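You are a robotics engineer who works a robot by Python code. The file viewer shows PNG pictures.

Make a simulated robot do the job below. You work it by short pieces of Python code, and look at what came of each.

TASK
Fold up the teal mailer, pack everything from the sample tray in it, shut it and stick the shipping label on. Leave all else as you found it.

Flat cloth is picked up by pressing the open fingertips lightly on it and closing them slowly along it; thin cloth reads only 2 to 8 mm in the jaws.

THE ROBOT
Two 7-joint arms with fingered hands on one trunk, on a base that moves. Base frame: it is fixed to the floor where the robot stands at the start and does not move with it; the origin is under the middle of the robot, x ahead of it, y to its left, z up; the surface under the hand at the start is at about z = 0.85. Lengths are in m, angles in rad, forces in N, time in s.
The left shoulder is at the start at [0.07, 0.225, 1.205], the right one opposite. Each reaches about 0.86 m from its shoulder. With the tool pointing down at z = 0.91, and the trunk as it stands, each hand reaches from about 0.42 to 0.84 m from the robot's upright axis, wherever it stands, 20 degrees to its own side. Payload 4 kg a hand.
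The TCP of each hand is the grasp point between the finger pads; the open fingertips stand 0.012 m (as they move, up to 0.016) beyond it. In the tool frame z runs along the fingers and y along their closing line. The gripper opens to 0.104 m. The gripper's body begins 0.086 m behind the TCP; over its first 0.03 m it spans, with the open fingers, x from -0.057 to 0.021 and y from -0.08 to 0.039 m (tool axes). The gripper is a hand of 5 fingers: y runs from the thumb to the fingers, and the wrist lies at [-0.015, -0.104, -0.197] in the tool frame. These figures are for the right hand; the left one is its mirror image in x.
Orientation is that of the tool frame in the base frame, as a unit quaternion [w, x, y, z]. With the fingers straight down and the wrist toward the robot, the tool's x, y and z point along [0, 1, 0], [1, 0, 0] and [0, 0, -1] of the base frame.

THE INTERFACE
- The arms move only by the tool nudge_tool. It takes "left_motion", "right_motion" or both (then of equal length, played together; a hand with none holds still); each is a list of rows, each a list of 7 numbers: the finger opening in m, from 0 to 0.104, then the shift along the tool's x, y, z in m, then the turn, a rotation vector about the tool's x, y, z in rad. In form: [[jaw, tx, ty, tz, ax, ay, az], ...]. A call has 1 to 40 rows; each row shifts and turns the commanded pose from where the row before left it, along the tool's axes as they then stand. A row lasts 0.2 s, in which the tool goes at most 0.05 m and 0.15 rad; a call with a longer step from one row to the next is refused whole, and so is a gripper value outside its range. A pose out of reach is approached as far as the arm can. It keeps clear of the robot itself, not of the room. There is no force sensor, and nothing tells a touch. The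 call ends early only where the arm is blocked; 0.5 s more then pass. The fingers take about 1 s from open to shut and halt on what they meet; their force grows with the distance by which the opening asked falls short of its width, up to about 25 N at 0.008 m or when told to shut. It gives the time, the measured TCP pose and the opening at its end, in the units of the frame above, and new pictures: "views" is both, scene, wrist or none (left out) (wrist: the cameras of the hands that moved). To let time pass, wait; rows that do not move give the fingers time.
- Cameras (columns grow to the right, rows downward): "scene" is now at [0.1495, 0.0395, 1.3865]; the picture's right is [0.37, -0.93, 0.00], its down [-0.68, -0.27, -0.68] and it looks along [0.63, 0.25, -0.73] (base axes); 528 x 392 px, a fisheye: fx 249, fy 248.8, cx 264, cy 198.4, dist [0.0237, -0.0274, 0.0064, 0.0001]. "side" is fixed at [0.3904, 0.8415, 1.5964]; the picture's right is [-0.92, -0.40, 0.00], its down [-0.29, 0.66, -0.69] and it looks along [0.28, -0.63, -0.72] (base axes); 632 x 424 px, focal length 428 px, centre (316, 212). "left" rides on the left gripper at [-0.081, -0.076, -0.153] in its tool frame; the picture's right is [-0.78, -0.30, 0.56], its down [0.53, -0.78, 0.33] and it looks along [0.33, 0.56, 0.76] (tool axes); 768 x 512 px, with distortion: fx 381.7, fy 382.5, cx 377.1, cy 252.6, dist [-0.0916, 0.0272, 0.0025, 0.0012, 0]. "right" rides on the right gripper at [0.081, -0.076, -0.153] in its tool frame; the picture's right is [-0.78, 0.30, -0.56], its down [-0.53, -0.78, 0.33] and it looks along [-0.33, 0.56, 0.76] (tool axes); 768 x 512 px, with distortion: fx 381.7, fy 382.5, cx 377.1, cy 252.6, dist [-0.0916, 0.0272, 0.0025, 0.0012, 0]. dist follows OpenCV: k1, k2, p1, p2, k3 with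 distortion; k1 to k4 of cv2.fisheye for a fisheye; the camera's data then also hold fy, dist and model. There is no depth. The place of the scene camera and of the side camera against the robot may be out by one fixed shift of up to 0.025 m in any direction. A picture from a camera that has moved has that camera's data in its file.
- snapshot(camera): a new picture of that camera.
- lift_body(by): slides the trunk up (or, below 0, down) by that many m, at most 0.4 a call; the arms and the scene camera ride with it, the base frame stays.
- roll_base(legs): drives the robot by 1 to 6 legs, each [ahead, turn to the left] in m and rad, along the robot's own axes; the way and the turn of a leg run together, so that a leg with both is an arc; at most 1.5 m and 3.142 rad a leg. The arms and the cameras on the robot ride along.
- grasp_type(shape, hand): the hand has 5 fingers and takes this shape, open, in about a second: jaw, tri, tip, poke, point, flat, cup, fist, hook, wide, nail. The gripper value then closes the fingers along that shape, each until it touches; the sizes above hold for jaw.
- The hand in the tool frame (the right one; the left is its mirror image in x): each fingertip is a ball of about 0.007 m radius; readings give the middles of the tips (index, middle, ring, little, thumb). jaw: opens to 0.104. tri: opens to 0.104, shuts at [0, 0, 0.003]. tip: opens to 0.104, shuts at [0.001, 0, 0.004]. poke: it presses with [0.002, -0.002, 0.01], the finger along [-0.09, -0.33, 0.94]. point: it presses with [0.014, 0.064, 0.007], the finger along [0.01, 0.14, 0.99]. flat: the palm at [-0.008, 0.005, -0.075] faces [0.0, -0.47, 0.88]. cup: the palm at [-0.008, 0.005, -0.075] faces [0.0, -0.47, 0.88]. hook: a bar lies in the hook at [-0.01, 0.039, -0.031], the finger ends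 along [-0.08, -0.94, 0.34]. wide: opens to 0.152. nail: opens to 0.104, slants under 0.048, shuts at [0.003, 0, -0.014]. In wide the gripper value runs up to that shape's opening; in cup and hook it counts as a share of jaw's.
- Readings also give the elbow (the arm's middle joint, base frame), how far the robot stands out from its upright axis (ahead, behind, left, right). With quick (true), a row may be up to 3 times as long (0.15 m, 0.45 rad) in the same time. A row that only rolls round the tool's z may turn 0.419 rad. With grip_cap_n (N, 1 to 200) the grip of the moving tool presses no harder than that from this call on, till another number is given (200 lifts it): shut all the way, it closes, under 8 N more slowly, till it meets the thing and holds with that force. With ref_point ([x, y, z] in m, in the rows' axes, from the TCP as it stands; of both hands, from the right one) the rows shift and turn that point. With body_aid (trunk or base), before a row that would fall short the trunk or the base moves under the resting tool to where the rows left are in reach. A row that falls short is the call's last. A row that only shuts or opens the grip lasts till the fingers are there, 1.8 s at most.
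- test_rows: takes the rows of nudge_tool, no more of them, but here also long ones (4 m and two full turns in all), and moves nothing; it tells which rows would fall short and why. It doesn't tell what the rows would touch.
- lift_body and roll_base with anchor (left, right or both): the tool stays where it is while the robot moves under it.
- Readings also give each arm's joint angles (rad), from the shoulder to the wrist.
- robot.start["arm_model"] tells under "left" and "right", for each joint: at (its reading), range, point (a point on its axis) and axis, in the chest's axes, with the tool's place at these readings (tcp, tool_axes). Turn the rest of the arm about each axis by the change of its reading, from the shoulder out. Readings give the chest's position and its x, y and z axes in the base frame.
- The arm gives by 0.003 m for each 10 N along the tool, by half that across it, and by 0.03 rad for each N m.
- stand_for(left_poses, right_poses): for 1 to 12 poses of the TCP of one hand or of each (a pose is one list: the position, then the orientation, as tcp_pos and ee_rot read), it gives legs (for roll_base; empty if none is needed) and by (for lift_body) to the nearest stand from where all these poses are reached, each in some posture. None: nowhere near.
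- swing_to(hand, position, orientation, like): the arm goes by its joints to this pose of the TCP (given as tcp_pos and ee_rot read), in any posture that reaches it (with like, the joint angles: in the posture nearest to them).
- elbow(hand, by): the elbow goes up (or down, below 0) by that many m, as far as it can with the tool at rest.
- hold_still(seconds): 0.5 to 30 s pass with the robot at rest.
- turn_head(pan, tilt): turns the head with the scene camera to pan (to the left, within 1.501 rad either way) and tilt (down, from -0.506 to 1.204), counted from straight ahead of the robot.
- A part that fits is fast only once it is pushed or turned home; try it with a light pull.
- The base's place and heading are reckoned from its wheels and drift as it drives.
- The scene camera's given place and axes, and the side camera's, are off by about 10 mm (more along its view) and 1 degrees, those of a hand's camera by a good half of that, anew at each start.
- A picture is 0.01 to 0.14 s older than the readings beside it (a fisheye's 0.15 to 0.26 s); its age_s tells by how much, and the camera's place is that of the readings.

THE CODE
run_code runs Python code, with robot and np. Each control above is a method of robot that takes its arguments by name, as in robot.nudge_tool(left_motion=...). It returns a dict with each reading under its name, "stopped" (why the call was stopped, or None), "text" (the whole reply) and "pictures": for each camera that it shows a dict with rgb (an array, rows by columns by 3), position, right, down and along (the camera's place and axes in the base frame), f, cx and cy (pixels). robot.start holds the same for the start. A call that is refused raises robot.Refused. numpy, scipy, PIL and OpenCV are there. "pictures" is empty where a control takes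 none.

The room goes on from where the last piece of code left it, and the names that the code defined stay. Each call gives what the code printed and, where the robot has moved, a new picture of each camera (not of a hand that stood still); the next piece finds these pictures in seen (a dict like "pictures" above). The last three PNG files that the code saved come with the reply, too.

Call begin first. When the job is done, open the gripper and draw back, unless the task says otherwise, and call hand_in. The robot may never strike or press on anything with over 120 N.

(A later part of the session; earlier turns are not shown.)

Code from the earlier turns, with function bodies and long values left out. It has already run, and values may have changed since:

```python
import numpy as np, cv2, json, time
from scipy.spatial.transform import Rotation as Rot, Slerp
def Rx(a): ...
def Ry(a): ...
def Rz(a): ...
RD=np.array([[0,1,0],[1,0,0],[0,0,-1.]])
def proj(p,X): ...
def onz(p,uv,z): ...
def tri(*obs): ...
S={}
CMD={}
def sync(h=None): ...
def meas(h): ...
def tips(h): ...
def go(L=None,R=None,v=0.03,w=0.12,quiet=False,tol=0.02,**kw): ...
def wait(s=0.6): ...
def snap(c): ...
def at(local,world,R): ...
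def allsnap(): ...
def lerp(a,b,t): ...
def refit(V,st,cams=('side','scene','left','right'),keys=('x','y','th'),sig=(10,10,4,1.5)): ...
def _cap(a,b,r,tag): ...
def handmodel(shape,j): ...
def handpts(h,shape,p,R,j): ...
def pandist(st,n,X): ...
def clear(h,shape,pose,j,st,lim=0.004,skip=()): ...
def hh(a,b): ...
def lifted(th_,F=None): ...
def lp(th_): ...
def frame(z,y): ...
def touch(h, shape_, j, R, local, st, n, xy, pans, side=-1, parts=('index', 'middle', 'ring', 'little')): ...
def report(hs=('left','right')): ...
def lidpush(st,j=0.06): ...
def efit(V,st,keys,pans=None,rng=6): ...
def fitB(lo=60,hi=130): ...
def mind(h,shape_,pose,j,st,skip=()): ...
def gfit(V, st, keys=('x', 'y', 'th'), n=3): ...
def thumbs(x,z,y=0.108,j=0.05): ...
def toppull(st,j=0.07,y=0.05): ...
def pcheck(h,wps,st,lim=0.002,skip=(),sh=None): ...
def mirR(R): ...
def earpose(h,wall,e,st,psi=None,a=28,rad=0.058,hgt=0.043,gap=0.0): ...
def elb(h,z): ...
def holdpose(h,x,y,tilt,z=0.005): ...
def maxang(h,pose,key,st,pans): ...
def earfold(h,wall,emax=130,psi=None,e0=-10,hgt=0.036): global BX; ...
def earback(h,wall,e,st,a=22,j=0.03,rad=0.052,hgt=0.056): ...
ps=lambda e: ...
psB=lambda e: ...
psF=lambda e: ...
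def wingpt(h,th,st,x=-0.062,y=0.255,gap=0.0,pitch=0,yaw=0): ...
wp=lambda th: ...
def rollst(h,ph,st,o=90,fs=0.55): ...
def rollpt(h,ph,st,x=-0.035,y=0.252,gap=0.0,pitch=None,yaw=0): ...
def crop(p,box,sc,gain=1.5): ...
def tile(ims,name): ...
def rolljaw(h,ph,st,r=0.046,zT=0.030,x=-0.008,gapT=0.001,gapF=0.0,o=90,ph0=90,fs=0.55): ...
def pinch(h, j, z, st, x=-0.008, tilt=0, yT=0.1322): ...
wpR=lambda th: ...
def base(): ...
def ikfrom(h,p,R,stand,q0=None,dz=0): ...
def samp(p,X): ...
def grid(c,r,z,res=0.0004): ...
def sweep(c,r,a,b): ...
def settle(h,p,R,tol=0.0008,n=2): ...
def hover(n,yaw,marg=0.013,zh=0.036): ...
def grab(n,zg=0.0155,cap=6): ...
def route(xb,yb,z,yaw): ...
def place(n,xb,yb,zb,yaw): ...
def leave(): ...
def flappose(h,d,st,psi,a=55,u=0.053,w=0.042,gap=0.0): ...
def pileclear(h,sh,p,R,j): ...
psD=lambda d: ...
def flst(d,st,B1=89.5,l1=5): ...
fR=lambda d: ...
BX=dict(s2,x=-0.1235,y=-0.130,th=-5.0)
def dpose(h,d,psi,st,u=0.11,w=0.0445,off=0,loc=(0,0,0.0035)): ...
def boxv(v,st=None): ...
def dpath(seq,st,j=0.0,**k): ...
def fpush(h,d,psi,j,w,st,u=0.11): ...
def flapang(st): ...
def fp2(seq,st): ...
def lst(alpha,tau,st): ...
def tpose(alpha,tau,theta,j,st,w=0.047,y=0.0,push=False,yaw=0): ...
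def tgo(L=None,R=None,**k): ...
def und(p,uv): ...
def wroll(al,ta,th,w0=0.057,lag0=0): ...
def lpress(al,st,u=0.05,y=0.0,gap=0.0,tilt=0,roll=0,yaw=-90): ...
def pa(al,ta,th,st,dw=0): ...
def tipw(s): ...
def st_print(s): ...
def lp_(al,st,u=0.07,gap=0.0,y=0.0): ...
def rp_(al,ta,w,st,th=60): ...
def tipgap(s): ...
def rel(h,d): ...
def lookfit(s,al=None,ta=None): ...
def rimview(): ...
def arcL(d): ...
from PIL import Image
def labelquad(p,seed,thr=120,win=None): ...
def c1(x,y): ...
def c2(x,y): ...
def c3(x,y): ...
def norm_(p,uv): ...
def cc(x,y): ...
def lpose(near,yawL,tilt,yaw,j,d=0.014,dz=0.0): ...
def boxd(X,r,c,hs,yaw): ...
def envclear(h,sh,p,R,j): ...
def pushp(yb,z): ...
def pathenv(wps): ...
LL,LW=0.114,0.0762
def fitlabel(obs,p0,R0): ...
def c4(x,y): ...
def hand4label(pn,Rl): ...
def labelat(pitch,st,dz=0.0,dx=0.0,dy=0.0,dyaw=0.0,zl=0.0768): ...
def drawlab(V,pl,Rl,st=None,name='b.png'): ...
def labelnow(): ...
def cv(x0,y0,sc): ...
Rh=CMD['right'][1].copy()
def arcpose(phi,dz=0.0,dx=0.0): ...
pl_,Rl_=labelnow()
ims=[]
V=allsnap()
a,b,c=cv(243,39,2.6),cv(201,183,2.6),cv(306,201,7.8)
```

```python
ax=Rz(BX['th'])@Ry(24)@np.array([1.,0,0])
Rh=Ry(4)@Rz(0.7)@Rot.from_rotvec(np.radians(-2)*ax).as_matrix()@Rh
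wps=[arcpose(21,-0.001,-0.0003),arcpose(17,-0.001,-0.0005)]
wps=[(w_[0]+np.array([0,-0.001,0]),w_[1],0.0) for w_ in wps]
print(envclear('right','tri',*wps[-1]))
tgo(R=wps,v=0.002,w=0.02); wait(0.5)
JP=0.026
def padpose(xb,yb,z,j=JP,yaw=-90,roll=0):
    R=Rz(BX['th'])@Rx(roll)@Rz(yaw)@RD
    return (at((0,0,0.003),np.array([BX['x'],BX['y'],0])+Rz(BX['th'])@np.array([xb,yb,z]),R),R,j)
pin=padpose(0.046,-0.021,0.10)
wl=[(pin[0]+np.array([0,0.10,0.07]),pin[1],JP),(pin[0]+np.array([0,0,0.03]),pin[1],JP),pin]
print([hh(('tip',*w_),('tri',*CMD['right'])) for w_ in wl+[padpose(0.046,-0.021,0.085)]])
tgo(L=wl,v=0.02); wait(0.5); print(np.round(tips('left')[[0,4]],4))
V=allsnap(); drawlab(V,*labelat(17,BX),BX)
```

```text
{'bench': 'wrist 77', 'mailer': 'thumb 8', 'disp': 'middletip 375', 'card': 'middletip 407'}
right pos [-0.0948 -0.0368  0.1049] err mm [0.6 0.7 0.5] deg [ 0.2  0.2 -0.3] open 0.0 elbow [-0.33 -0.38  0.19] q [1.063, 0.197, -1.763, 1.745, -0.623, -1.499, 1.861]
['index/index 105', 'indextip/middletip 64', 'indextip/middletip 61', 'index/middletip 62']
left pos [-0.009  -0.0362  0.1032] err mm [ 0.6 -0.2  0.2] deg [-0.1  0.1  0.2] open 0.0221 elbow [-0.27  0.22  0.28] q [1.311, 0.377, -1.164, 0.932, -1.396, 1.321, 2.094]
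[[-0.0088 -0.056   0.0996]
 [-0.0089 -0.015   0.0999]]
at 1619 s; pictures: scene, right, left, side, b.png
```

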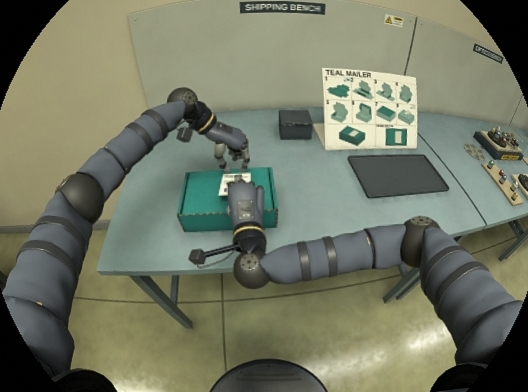

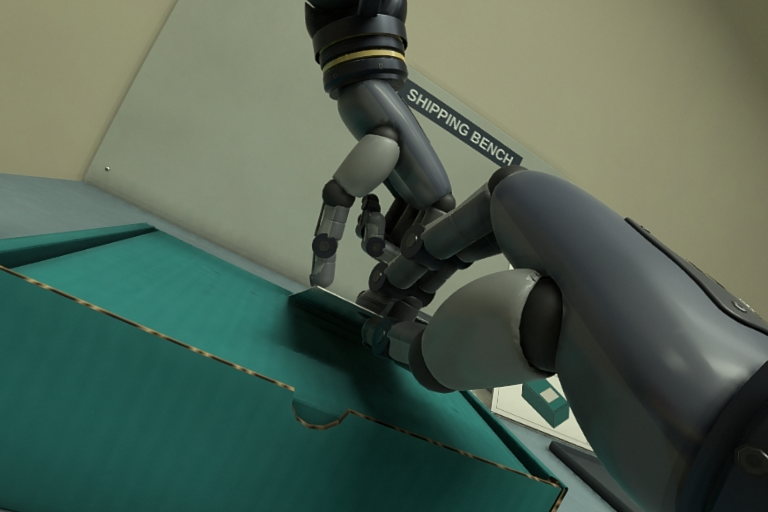

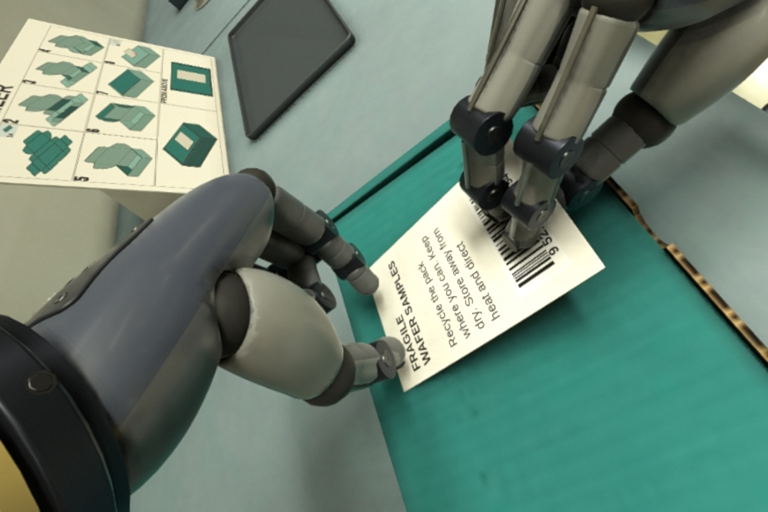

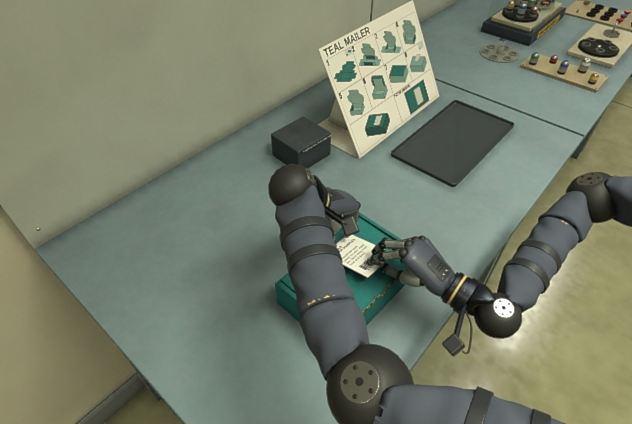

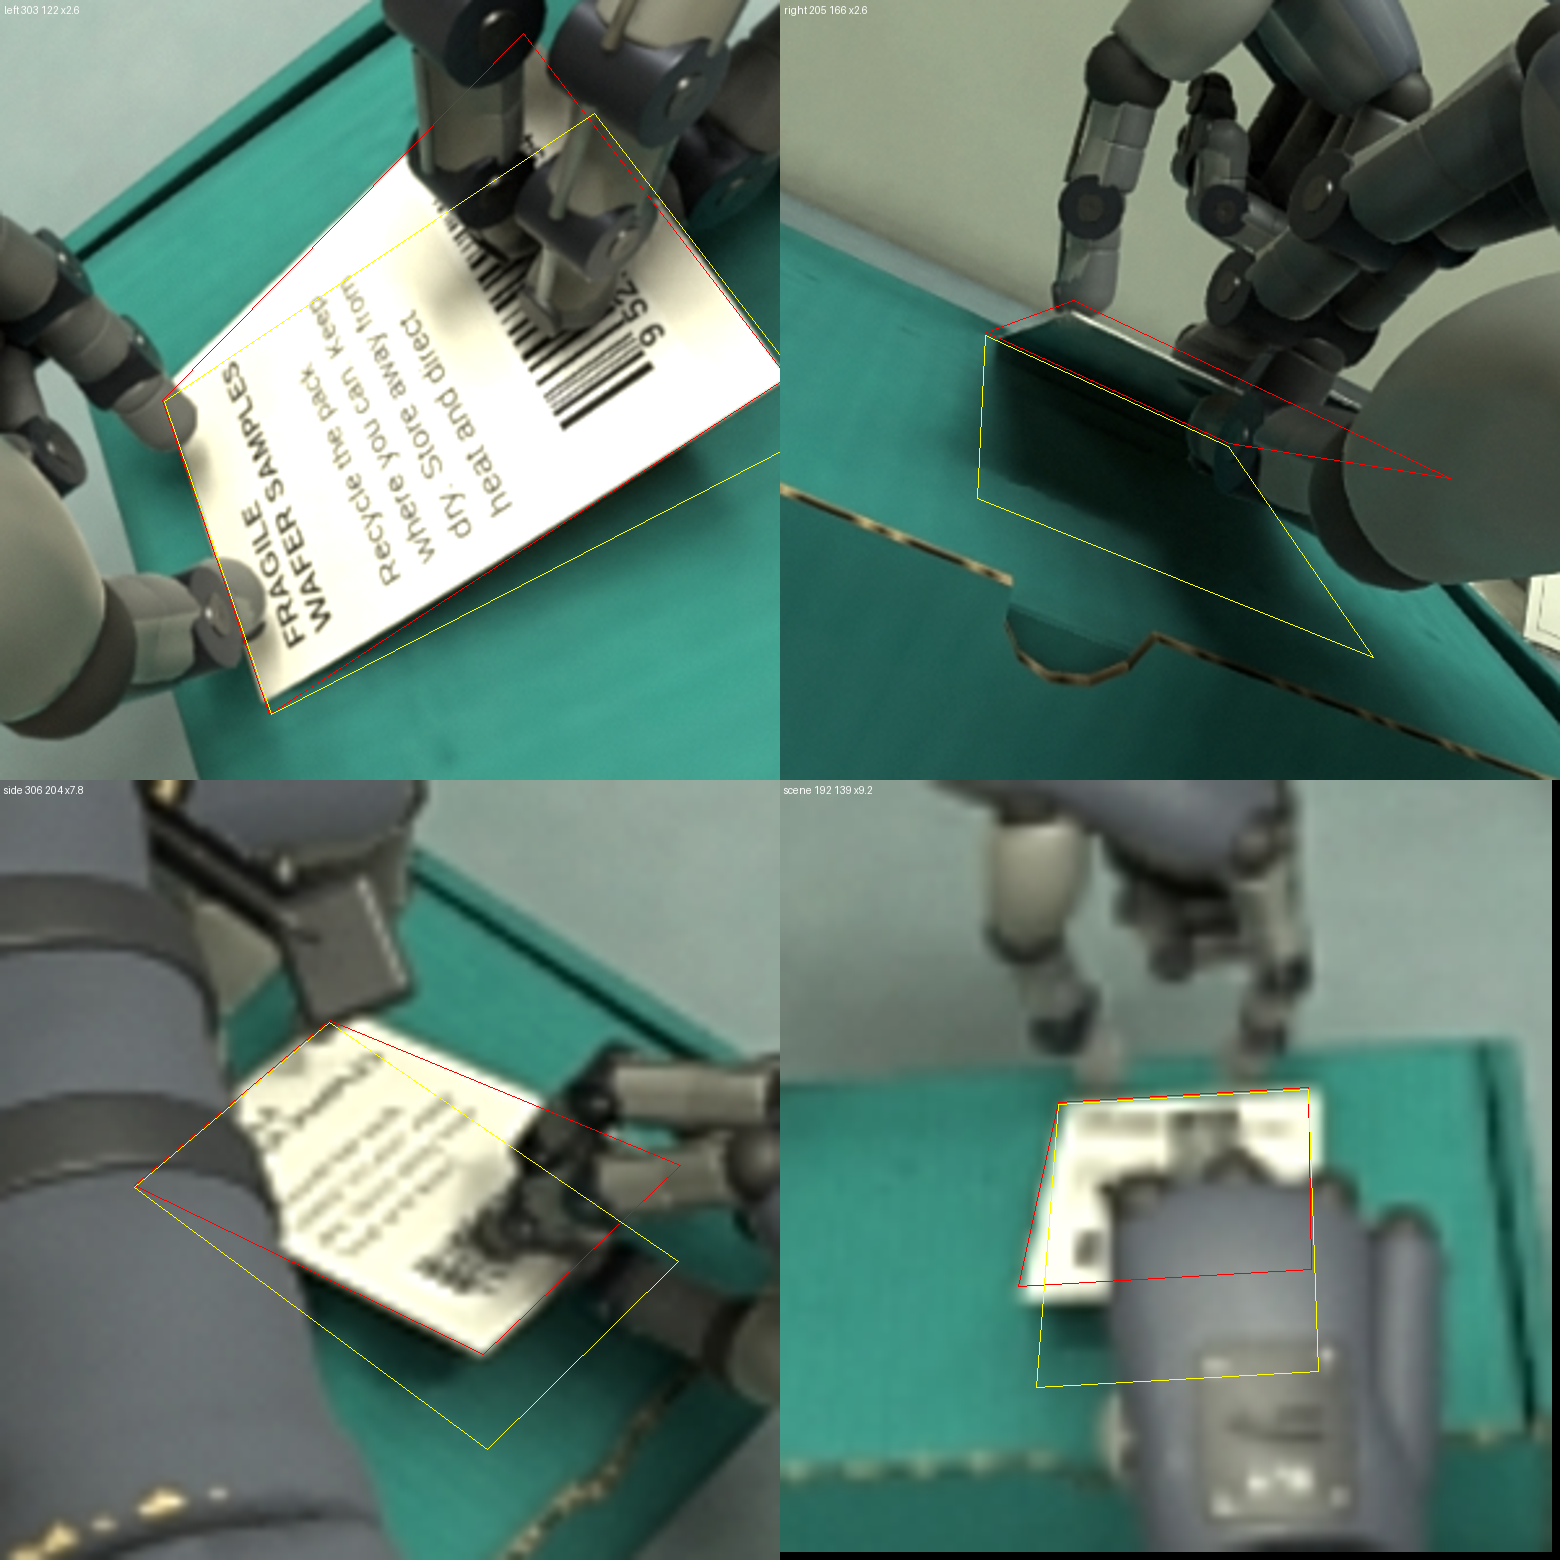

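```python
go(L=[padpose(0.046,-0.021,0.089)],v=0.004,quiet=True); go(L=[padpose(0.046,-0.021,0.0835)],v=0.0015); wait(0.6); report(); print(np.round(tips('left')[[0,4]],4))
p,R,_=CMD['right']
go(R=[(p+R[:,1]*0.004,R,0.012)],v=0.001); wait(0.8); print(np.round(tips('right')[[0,1,4]],4))
Va=allsnap()
p,R,j=CMD['right']
go(R=[(p+boxv([-0.012,0,0.0]),R,0.014),(p+boxv([-0.032,0,0.001]),R,0.016)],v=0.002); wait(0.8); print(np.round(tips('left')[[0,4]],4))
V=allsnap(); drawlab(V,*labelat(0,BX),BX)
```

```text
left pos [-0.0074 -0.0364  0.0908] err mm [ 2.2 -0.4  4.3] deg [-0.3 -0.2  0.1] open 0.0268 elbow [-0.27  0.22  0.27] q [1.293, 0.37, -1.166, 0.916, -1.398, 1.304, 2.072]
left pos [-0.0073 -0.0359  0.091 ] err mm [2.3 0.1 4.5] deg [0.1 0.  0.3] open 0.0247 elbow [-0.27  0.22  0.27] q [1.295, 0.368, -1.168, 0.915, -1.401, 1.307, 2.075]
right pos [-0.0954 -0.0367  0.1049] err mm [0.  0.8 0.5] deg [ 0.2  0.1 -0.3] open 0.0 elbow [-0.33 -0.38  0.19] q [1.063, 0.197, -1.763, 1.744, -0.623, -1.497, 1.862]
[[-0.007  -0.056   0.0872]
 [-0.0076 -0.016   0.0877]]
right pos [-0.0926 -0.0376  0.1085] err mm [0.6 0.  0.8] deg [ 0.2  0.1 -0.4] open 0.013 elbow [-0.33 -0.38  0.19] q [1.068, 0.197, -1.754, 1.742, -0.614, -1.491, 1.857]
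[[-0.0832 -0.0278  0.1186]
 [-0.0811 -0.0455  0.1159]
 [-0.099  -0.0359  0.0944]]
right pos [-0.1237 -0.0359  0.1097] err mm [1.4 1.7 1. ] deg [ 0.2  0.1 -0.4] open 0.0154 elbow [-0.33 -0.38  0.18] q [1.051, 0.204, -1.78, 1.838, -0.639, -1.58, 1.824]
[[-0.0094 -0.0557  0.0831]
 [-0.0095 -0.0148  0.0834]]
at 1629 s; pictures: scene, right, left, side, b.png
```

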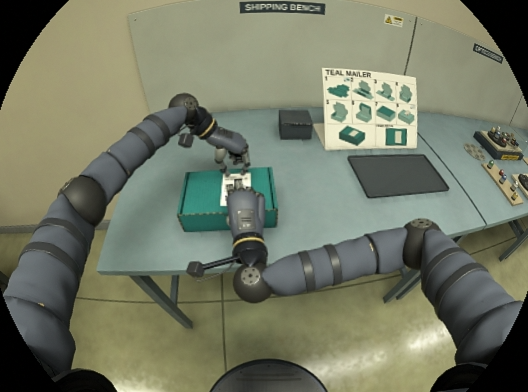

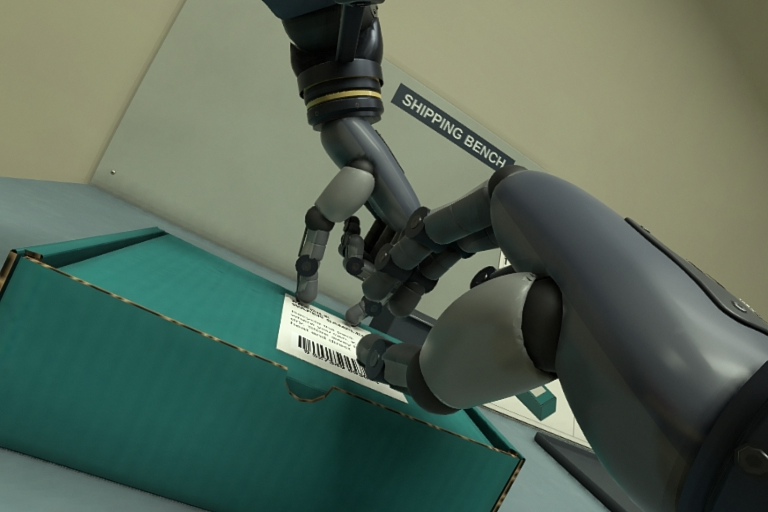

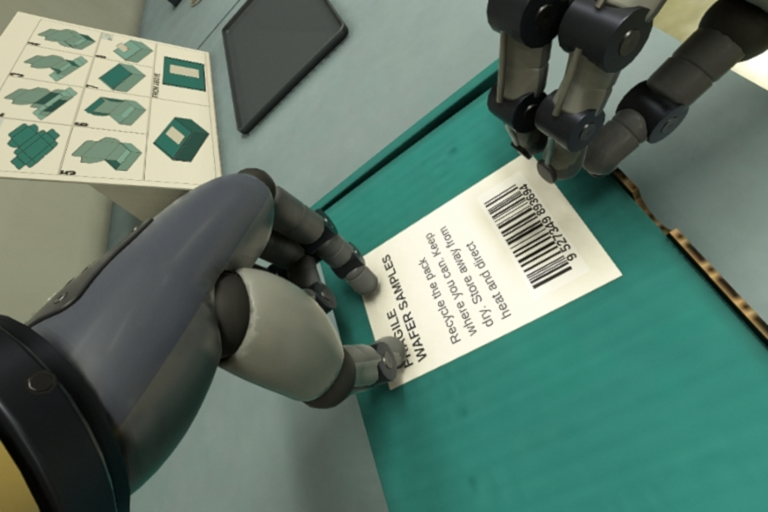

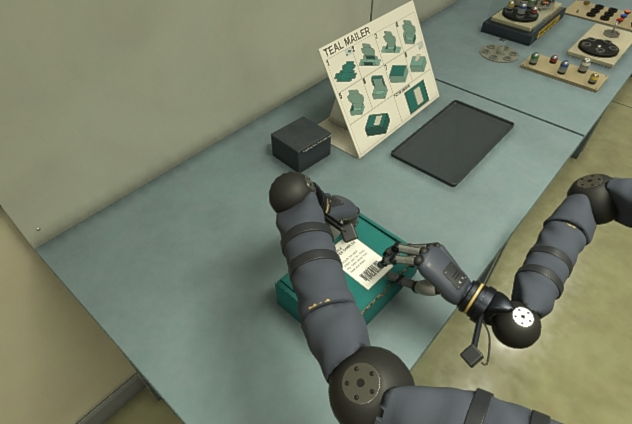

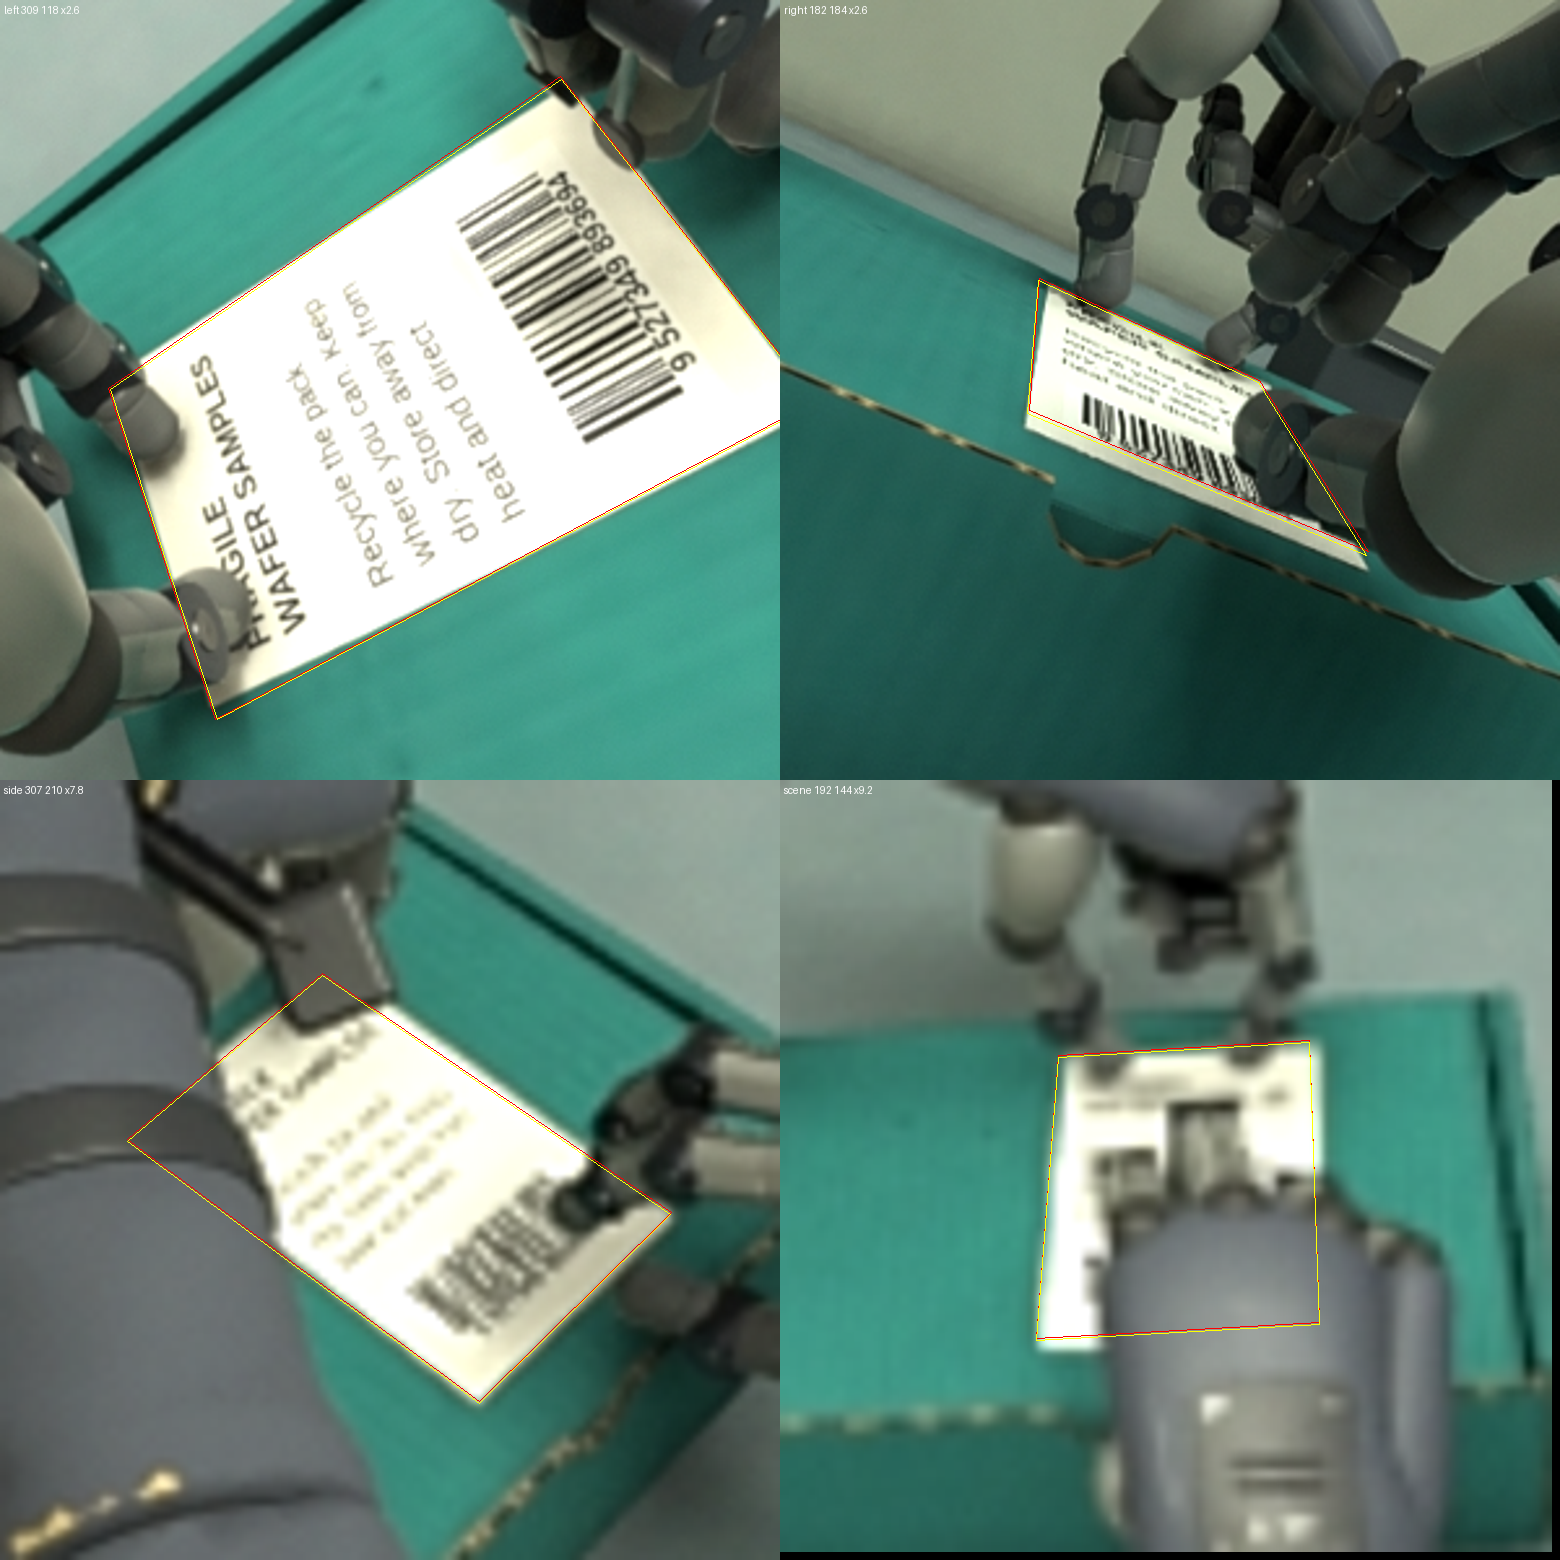

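```python
p,R,j=CMD['right']
tgo(R=[(p+np.array([-0.02,0,0.04]),R,0.04),(np.array([-0.16,-0.30,0.22]),Rz(0)@Ry(-55)@RD,0.08)],v=0.025)
def zsurf(xb): return 0.0835-0.026*(0.046-xb)
log=[]
def pressat(xb,j,depth=0.0035):
    go(L=[padpose(xb,-0.0215,zsurf(xb)+0.008,j)],v=0.008,quiet=True)
    if abs(S['left_opening']-j)>0.006: wait(0.8)
    go(L=[padpose(xb,-0.0215,zsurf(xb)-depth,j)],v=0.003,quiet=True); wait(0.8)
    e=meas('left')[0]-CMD['left'][0]; t_=tips('left')[[0,4]]
    log.append((xb,j,round(e[2]*1000,1),np.round(t_[:,2],4).tolist(),np.round(t_[:,1]-BX['y'],3).tolist())); print(log[-1])
    go(L=[padpose(xb,-0.0215,zsurf(xb)+0.008,j)],v=0.005,quiet=True)
go(L=[padpose(0.046,-0.021,0.093)],v=0.004,quiet=True)
for xb in (0.047,0.028,0.009,-0.009): pressat(xb,0.044)
V=allsnap(); drawlab(V,*labelat(0,BX),BX)
```

```text
right pos [-0.1588 -0.2981  0.2194] err mm [ 1.2  1.9 -0.6] deg [ 0.2 -0.2  0. ] open 0.0806 elbow [-0.47 -0.61  0.3 ] q [1.321, 1.091, -1.749, 2.459, -0.461, -1.344, 1.744]
(0.047, 0.044, np.float64(4.8), [0.0842, 0.0853], [-0.051, 0.007])
(0.028, 0.044, np.float64(3.9), [0.0821, 0.0841], [-0.049, 0.008])
(0.009, 0.044, np.float64(3.5), [0.0817, 0.0831], [-0.05, 0.008])
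(-0.009, 0.044, np.float64(5.0), [0.0821, 0.084], [-0.051, 0.009])
at 1648 s; pictures: scene, right, left, side, b.png
```

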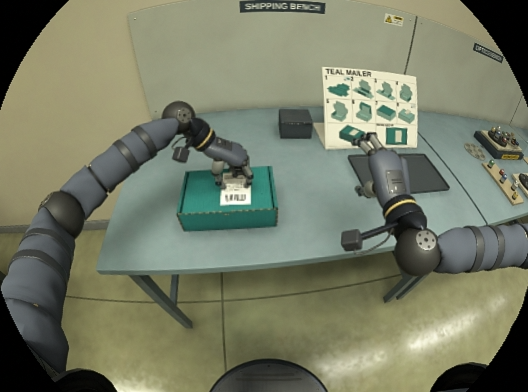

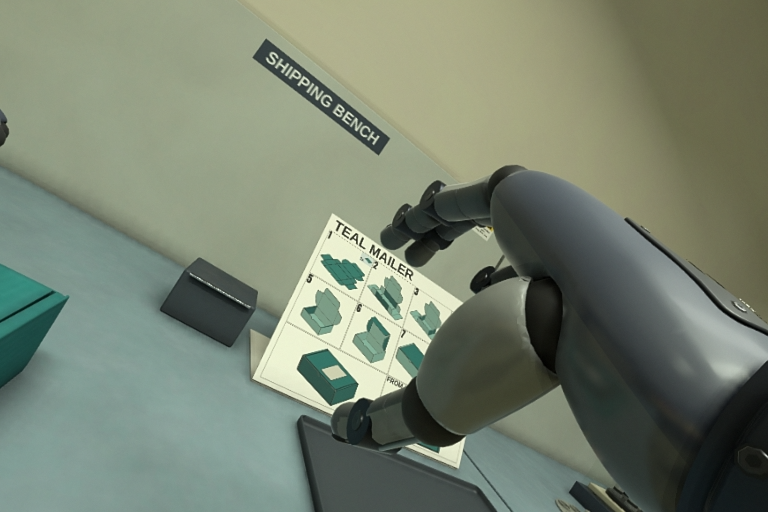

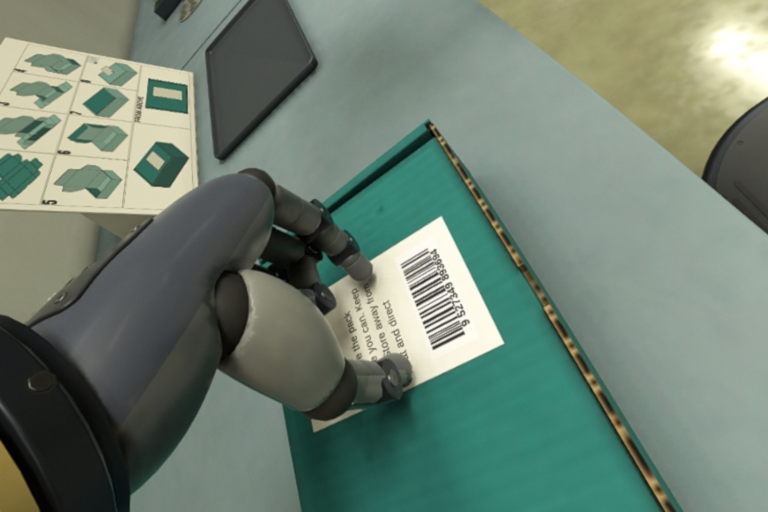

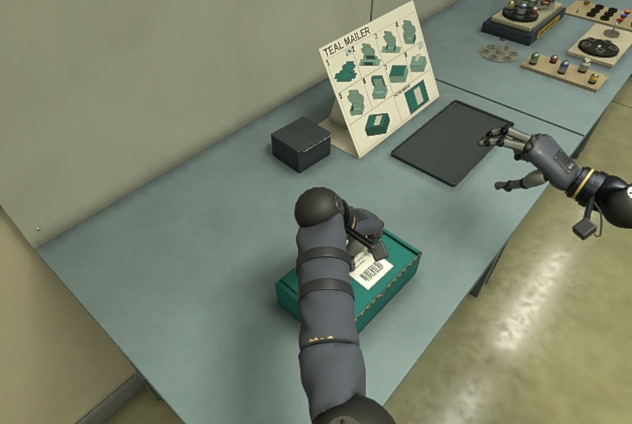

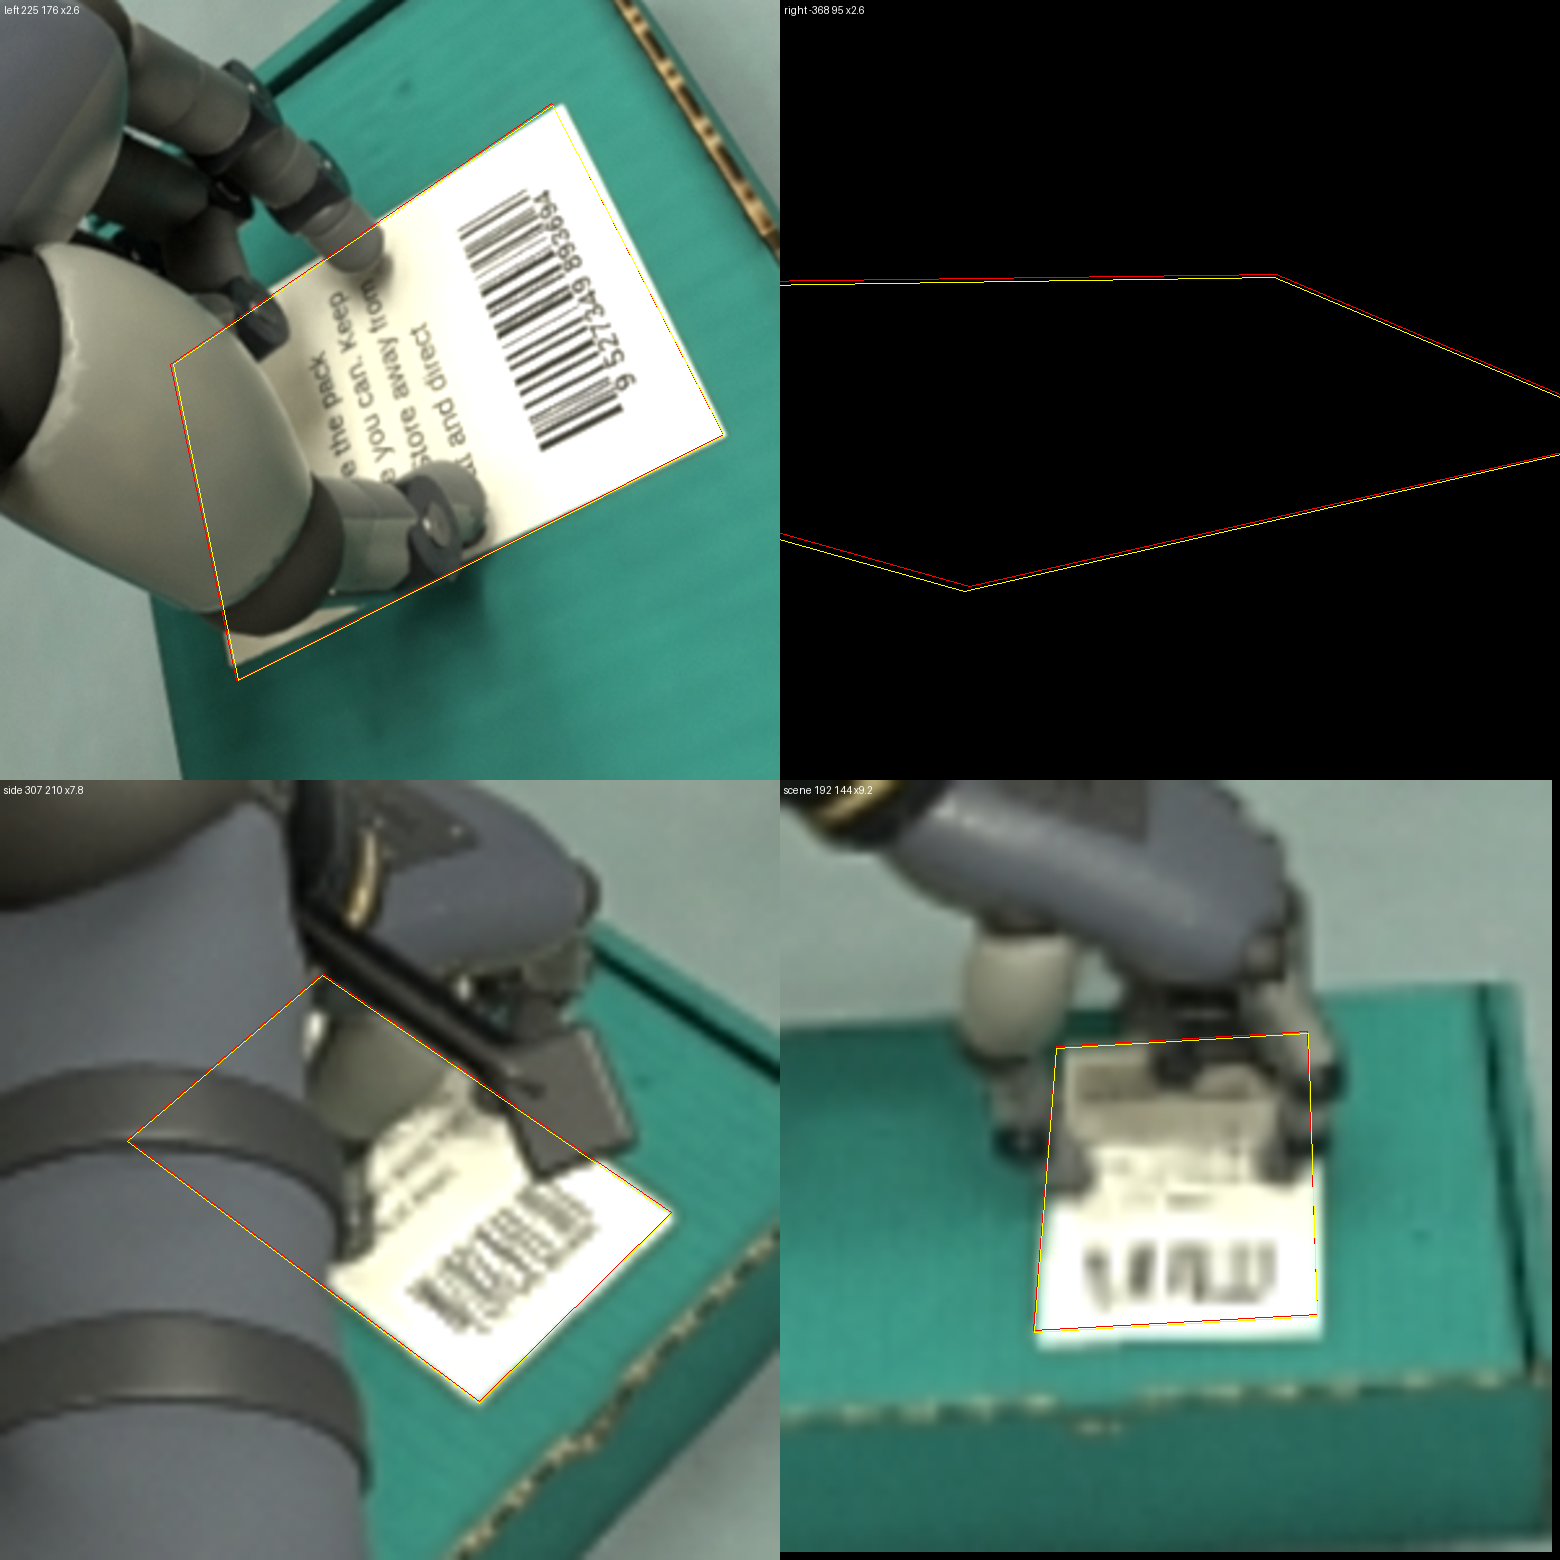

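```python
def pressat(xb,j,depth=0.0035,roll=0):
    go(L=[padpose(xb,-0.022,zsurf(xb)+0.008,j,roll=roll)],v=0.008,quiet=True)
    if abs(S['left_opening']-j)>0.005: wait(1.0)
    go(L=[padpose(xb,-0.022,zsurf(xb)-depth,j,roll=roll)],v=0.003,quiet=True); wait(0.8)
    e=meas('left')[0]-CMD['left'][0]; t_=tips('left')[[0,4]]
    print(xb,j,round(e[2]*1000,1),np.round(t_[:,2],4).tolist(),np.round(t_[:,1]-BX['y'],3).tolist())
    go(L=[padpose(xb,-0.022,zsurf(xb)+0.008,j,roll=roll)],v=0.005,quiet=True)
for xb in (-0.028,-0.047): pressat(xb,0.044,roll=-1.0)
for xb in (-0.047,-0.028,-0.009,0.009,0.028,0.047): pressat(xb,0.008,roll=-0.5)
for xb in (0.047,0.028,0.009,-0.009,-0.028,-0.047): pressat(xb,0.044,roll=-2.5)
p,R,j=CMD['left']; tgo(L=[(p+np.array([0.02,0.02,0.07]),R,0.09)],v=0.015); wait(0.8)
V=allsnap(); drawlab(V,*labelat(0,BX),BX)
```

```text
-0.028 0.044 2.4 [0.0792, 0.0801] [-0.05, 0.01]
-0.047 0.044 5.0 [0.0814, 0.0821] [-0.051, 0.01]
-0.047 0.008 4.0 [0.0805, 0.0817] [-0.034, -0.011]
-0.028 0.008 4.4 [0.0818, 0.0819] [-0.031, -0.009]
-0.009 0.008 4.7 [0.0832, 0.0843] [-0.034, -0.015]
0.009 0.008 4.3 [0.0818, 0.0831] [-0.031, -0.009]
0.028 0.008 4.7 [0.0834, 0.0844] [-0.034, -0.011]
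0.047 0.008 4.1 [0.0833, 0.084] [-0.034, -0.01]
0.047 0.044 5.1 [0.0848, 0.0835] [-0.052, 0.006]
0.028 0.044 4.9 [0.0842, 0.0839] [-0.052, 0.007]
0.009 0.044 4.7 [0.0834, 0.0829] [-0.051, 0.009]
-0.009 0.044 4.8 [0.0831, 0.0826] [-0.051, 0.007]
-0.028 0.044 5.1 [0.0829, 0.0828] [-0.052, 0.007]
-0.047 0.044 5.0 [0.0822, 0.0814] [-0.052, 0.007]
left pos [-0.0821 -0.0184  0.1574] err mm [ 0.5 -1.5 -4.7] deg [ 0.1 -0.1  0.2] open 0.0896 elbow [-0.3   0.29  0.28] q [1.3, 0.628, -1.129, 1.421, -1.354, 1.309, 2.356]
at 1706 s; pictures: scene, left, side, b.png
```

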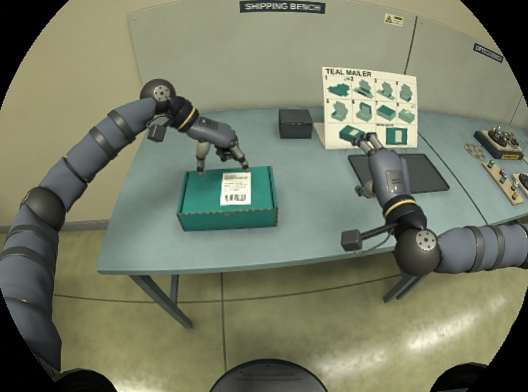

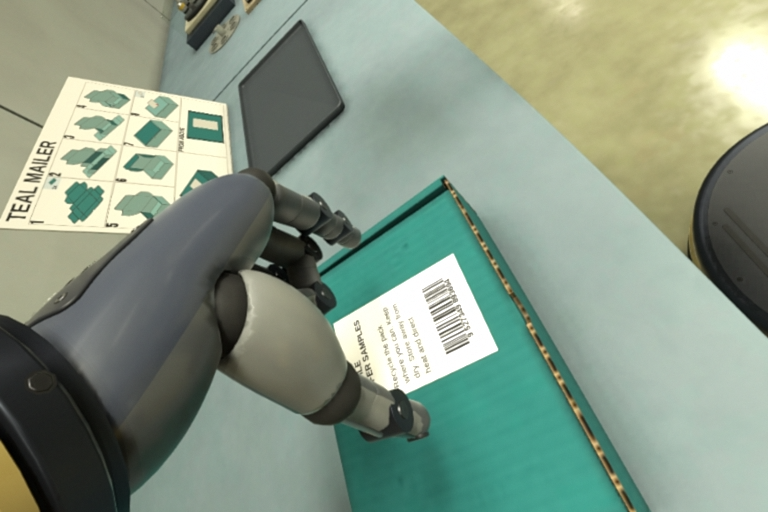

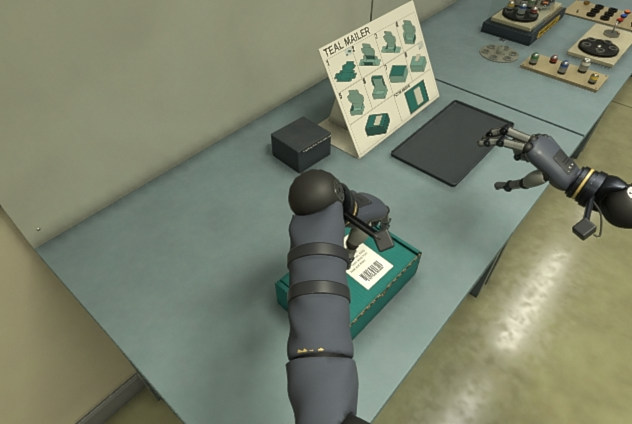

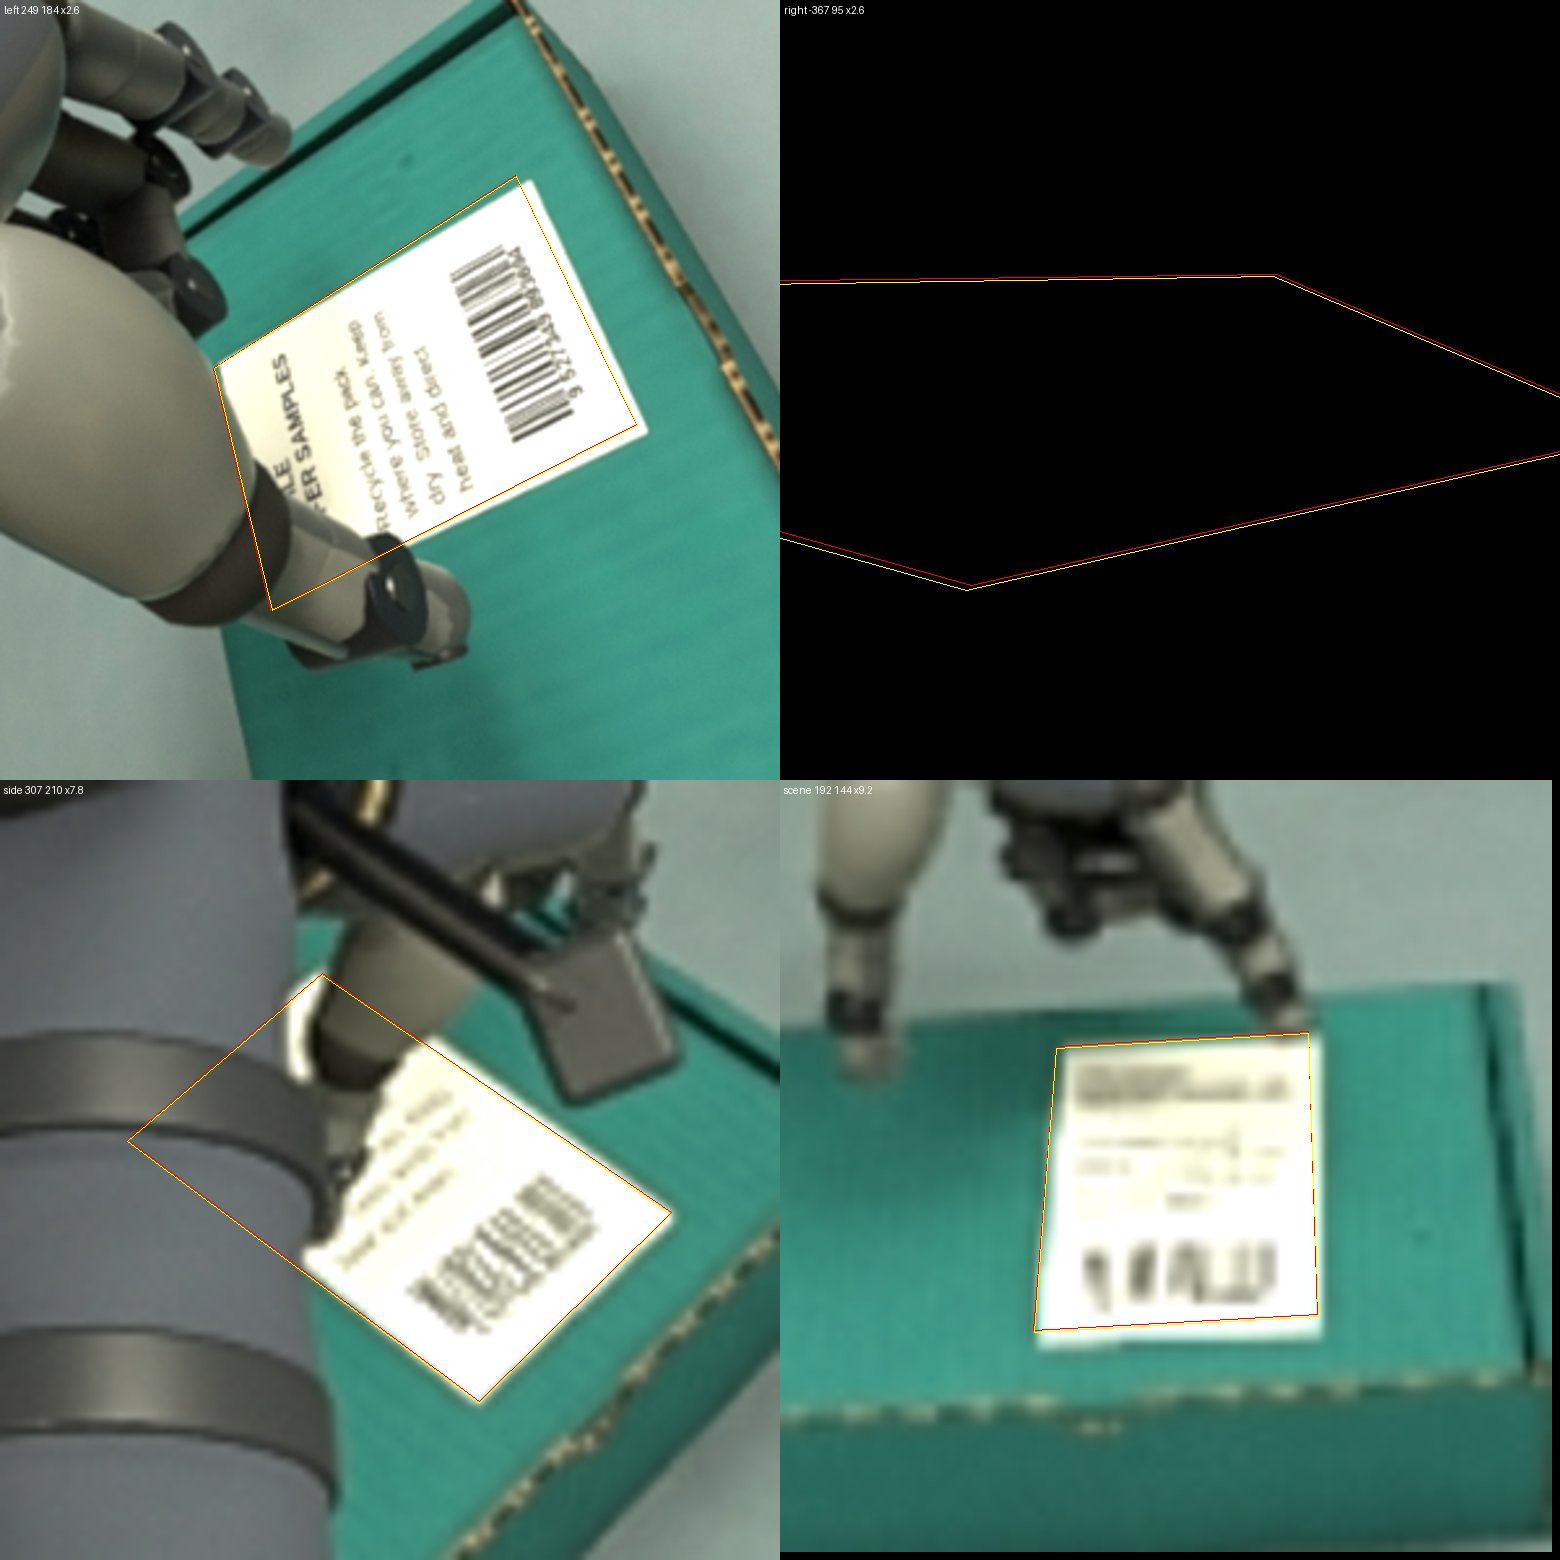

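```python
sync()
p,R,j=CMD['left']; pr,Rr,jr=CMD['right']
tgo(L=[(p+np.array([0,0.04,0.05]),R,0.104),(np.array([-0.13,0.25,0.22]),R,0.104)],R=[(pr,Rr,0.104),(pr+np.array([0.0,-0.03,0.0]),Rr,0.104)],v=0.025)
wait(10.0); V=allsnap()
st0=robot.start['pictures']['side']['rgb']; now=V['side']['rgb']
df=np.clip(np.abs(st0.astype(int)-now.astype(int)).max(2)*3,0,255).astype(np.uint8)
tile([Image.fromarray(st0),Image.fromarray(now),Image.fromarray(df).convert('RGB')],'a.png')
s=gfit(V,BX,keys=('x','y','th')); print({k:round(s[k],4) for k in ('x','y','th')})
for c in ('side','scene','left'):
    cu=np.ravel(proj(V[c],np.array([BX['x'],BX['y']-0.021,0.076])))[:2]
    q=labelquad(V[c],cu,150 if c!='left' else 140); Pw=np.array([np.ravel(onz(V[c],u,0.0755))[:3] for u in q]); Pb=(Pw-np.array([s['x'],s['y'],0]))@Rz(s['th'])
    print(c,np.round(Pb[:,:2],3).tolist(),'centre',np.round(Pb[:,:2].mean(0),4))
tile([crop(V['side'],(260,195,440,365),5,1.15),crop(V['scene'],(165,150,295,245),7,1.15)],'b.png')
```

```text
left pos [-0.1272  0.2482  0.2204] err mm [ 2.8 -1.8  0.4] deg [0. 0. 0.] open 0.0974 elbow [-0.41  0.42  0.32] q [1.299, 1.133, -0.962, 1.377, -1.096, 1.667, 1.972]
right pos [-0.1588 -0.3309  0.2194] err mm [-1.1 -1.7  0.4] deg [0. 0. 0.] open 0.0999 elbow [-0.5  -0.62  0.31] q [1.316, 1.211, -1.738, 2.454, -0.48, -1.223, 1.78]
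{'x': -0.0553, 'y': -0.0151, 'th': 0.0179}
side [[0.054, -0.06], [-0.059, -0.058], [-0.059, 0.017], [0.055, 0.013]] centre [-0.0023 -0.0223]
scene [[0.049, -0.064], [-0.064, -0.061], [-0.062, 0.012], [0.051, 0.01]] centre [-0.0066 -0.0257]
left [[-0.06, -0.051], [-0.057, 0.022], [0.021, 0.019], [0.055, -0.031]] centre [-0.0102 -0.0103]
at 1719 s; pictures: scene, right, left, side, a.png, b.png
```

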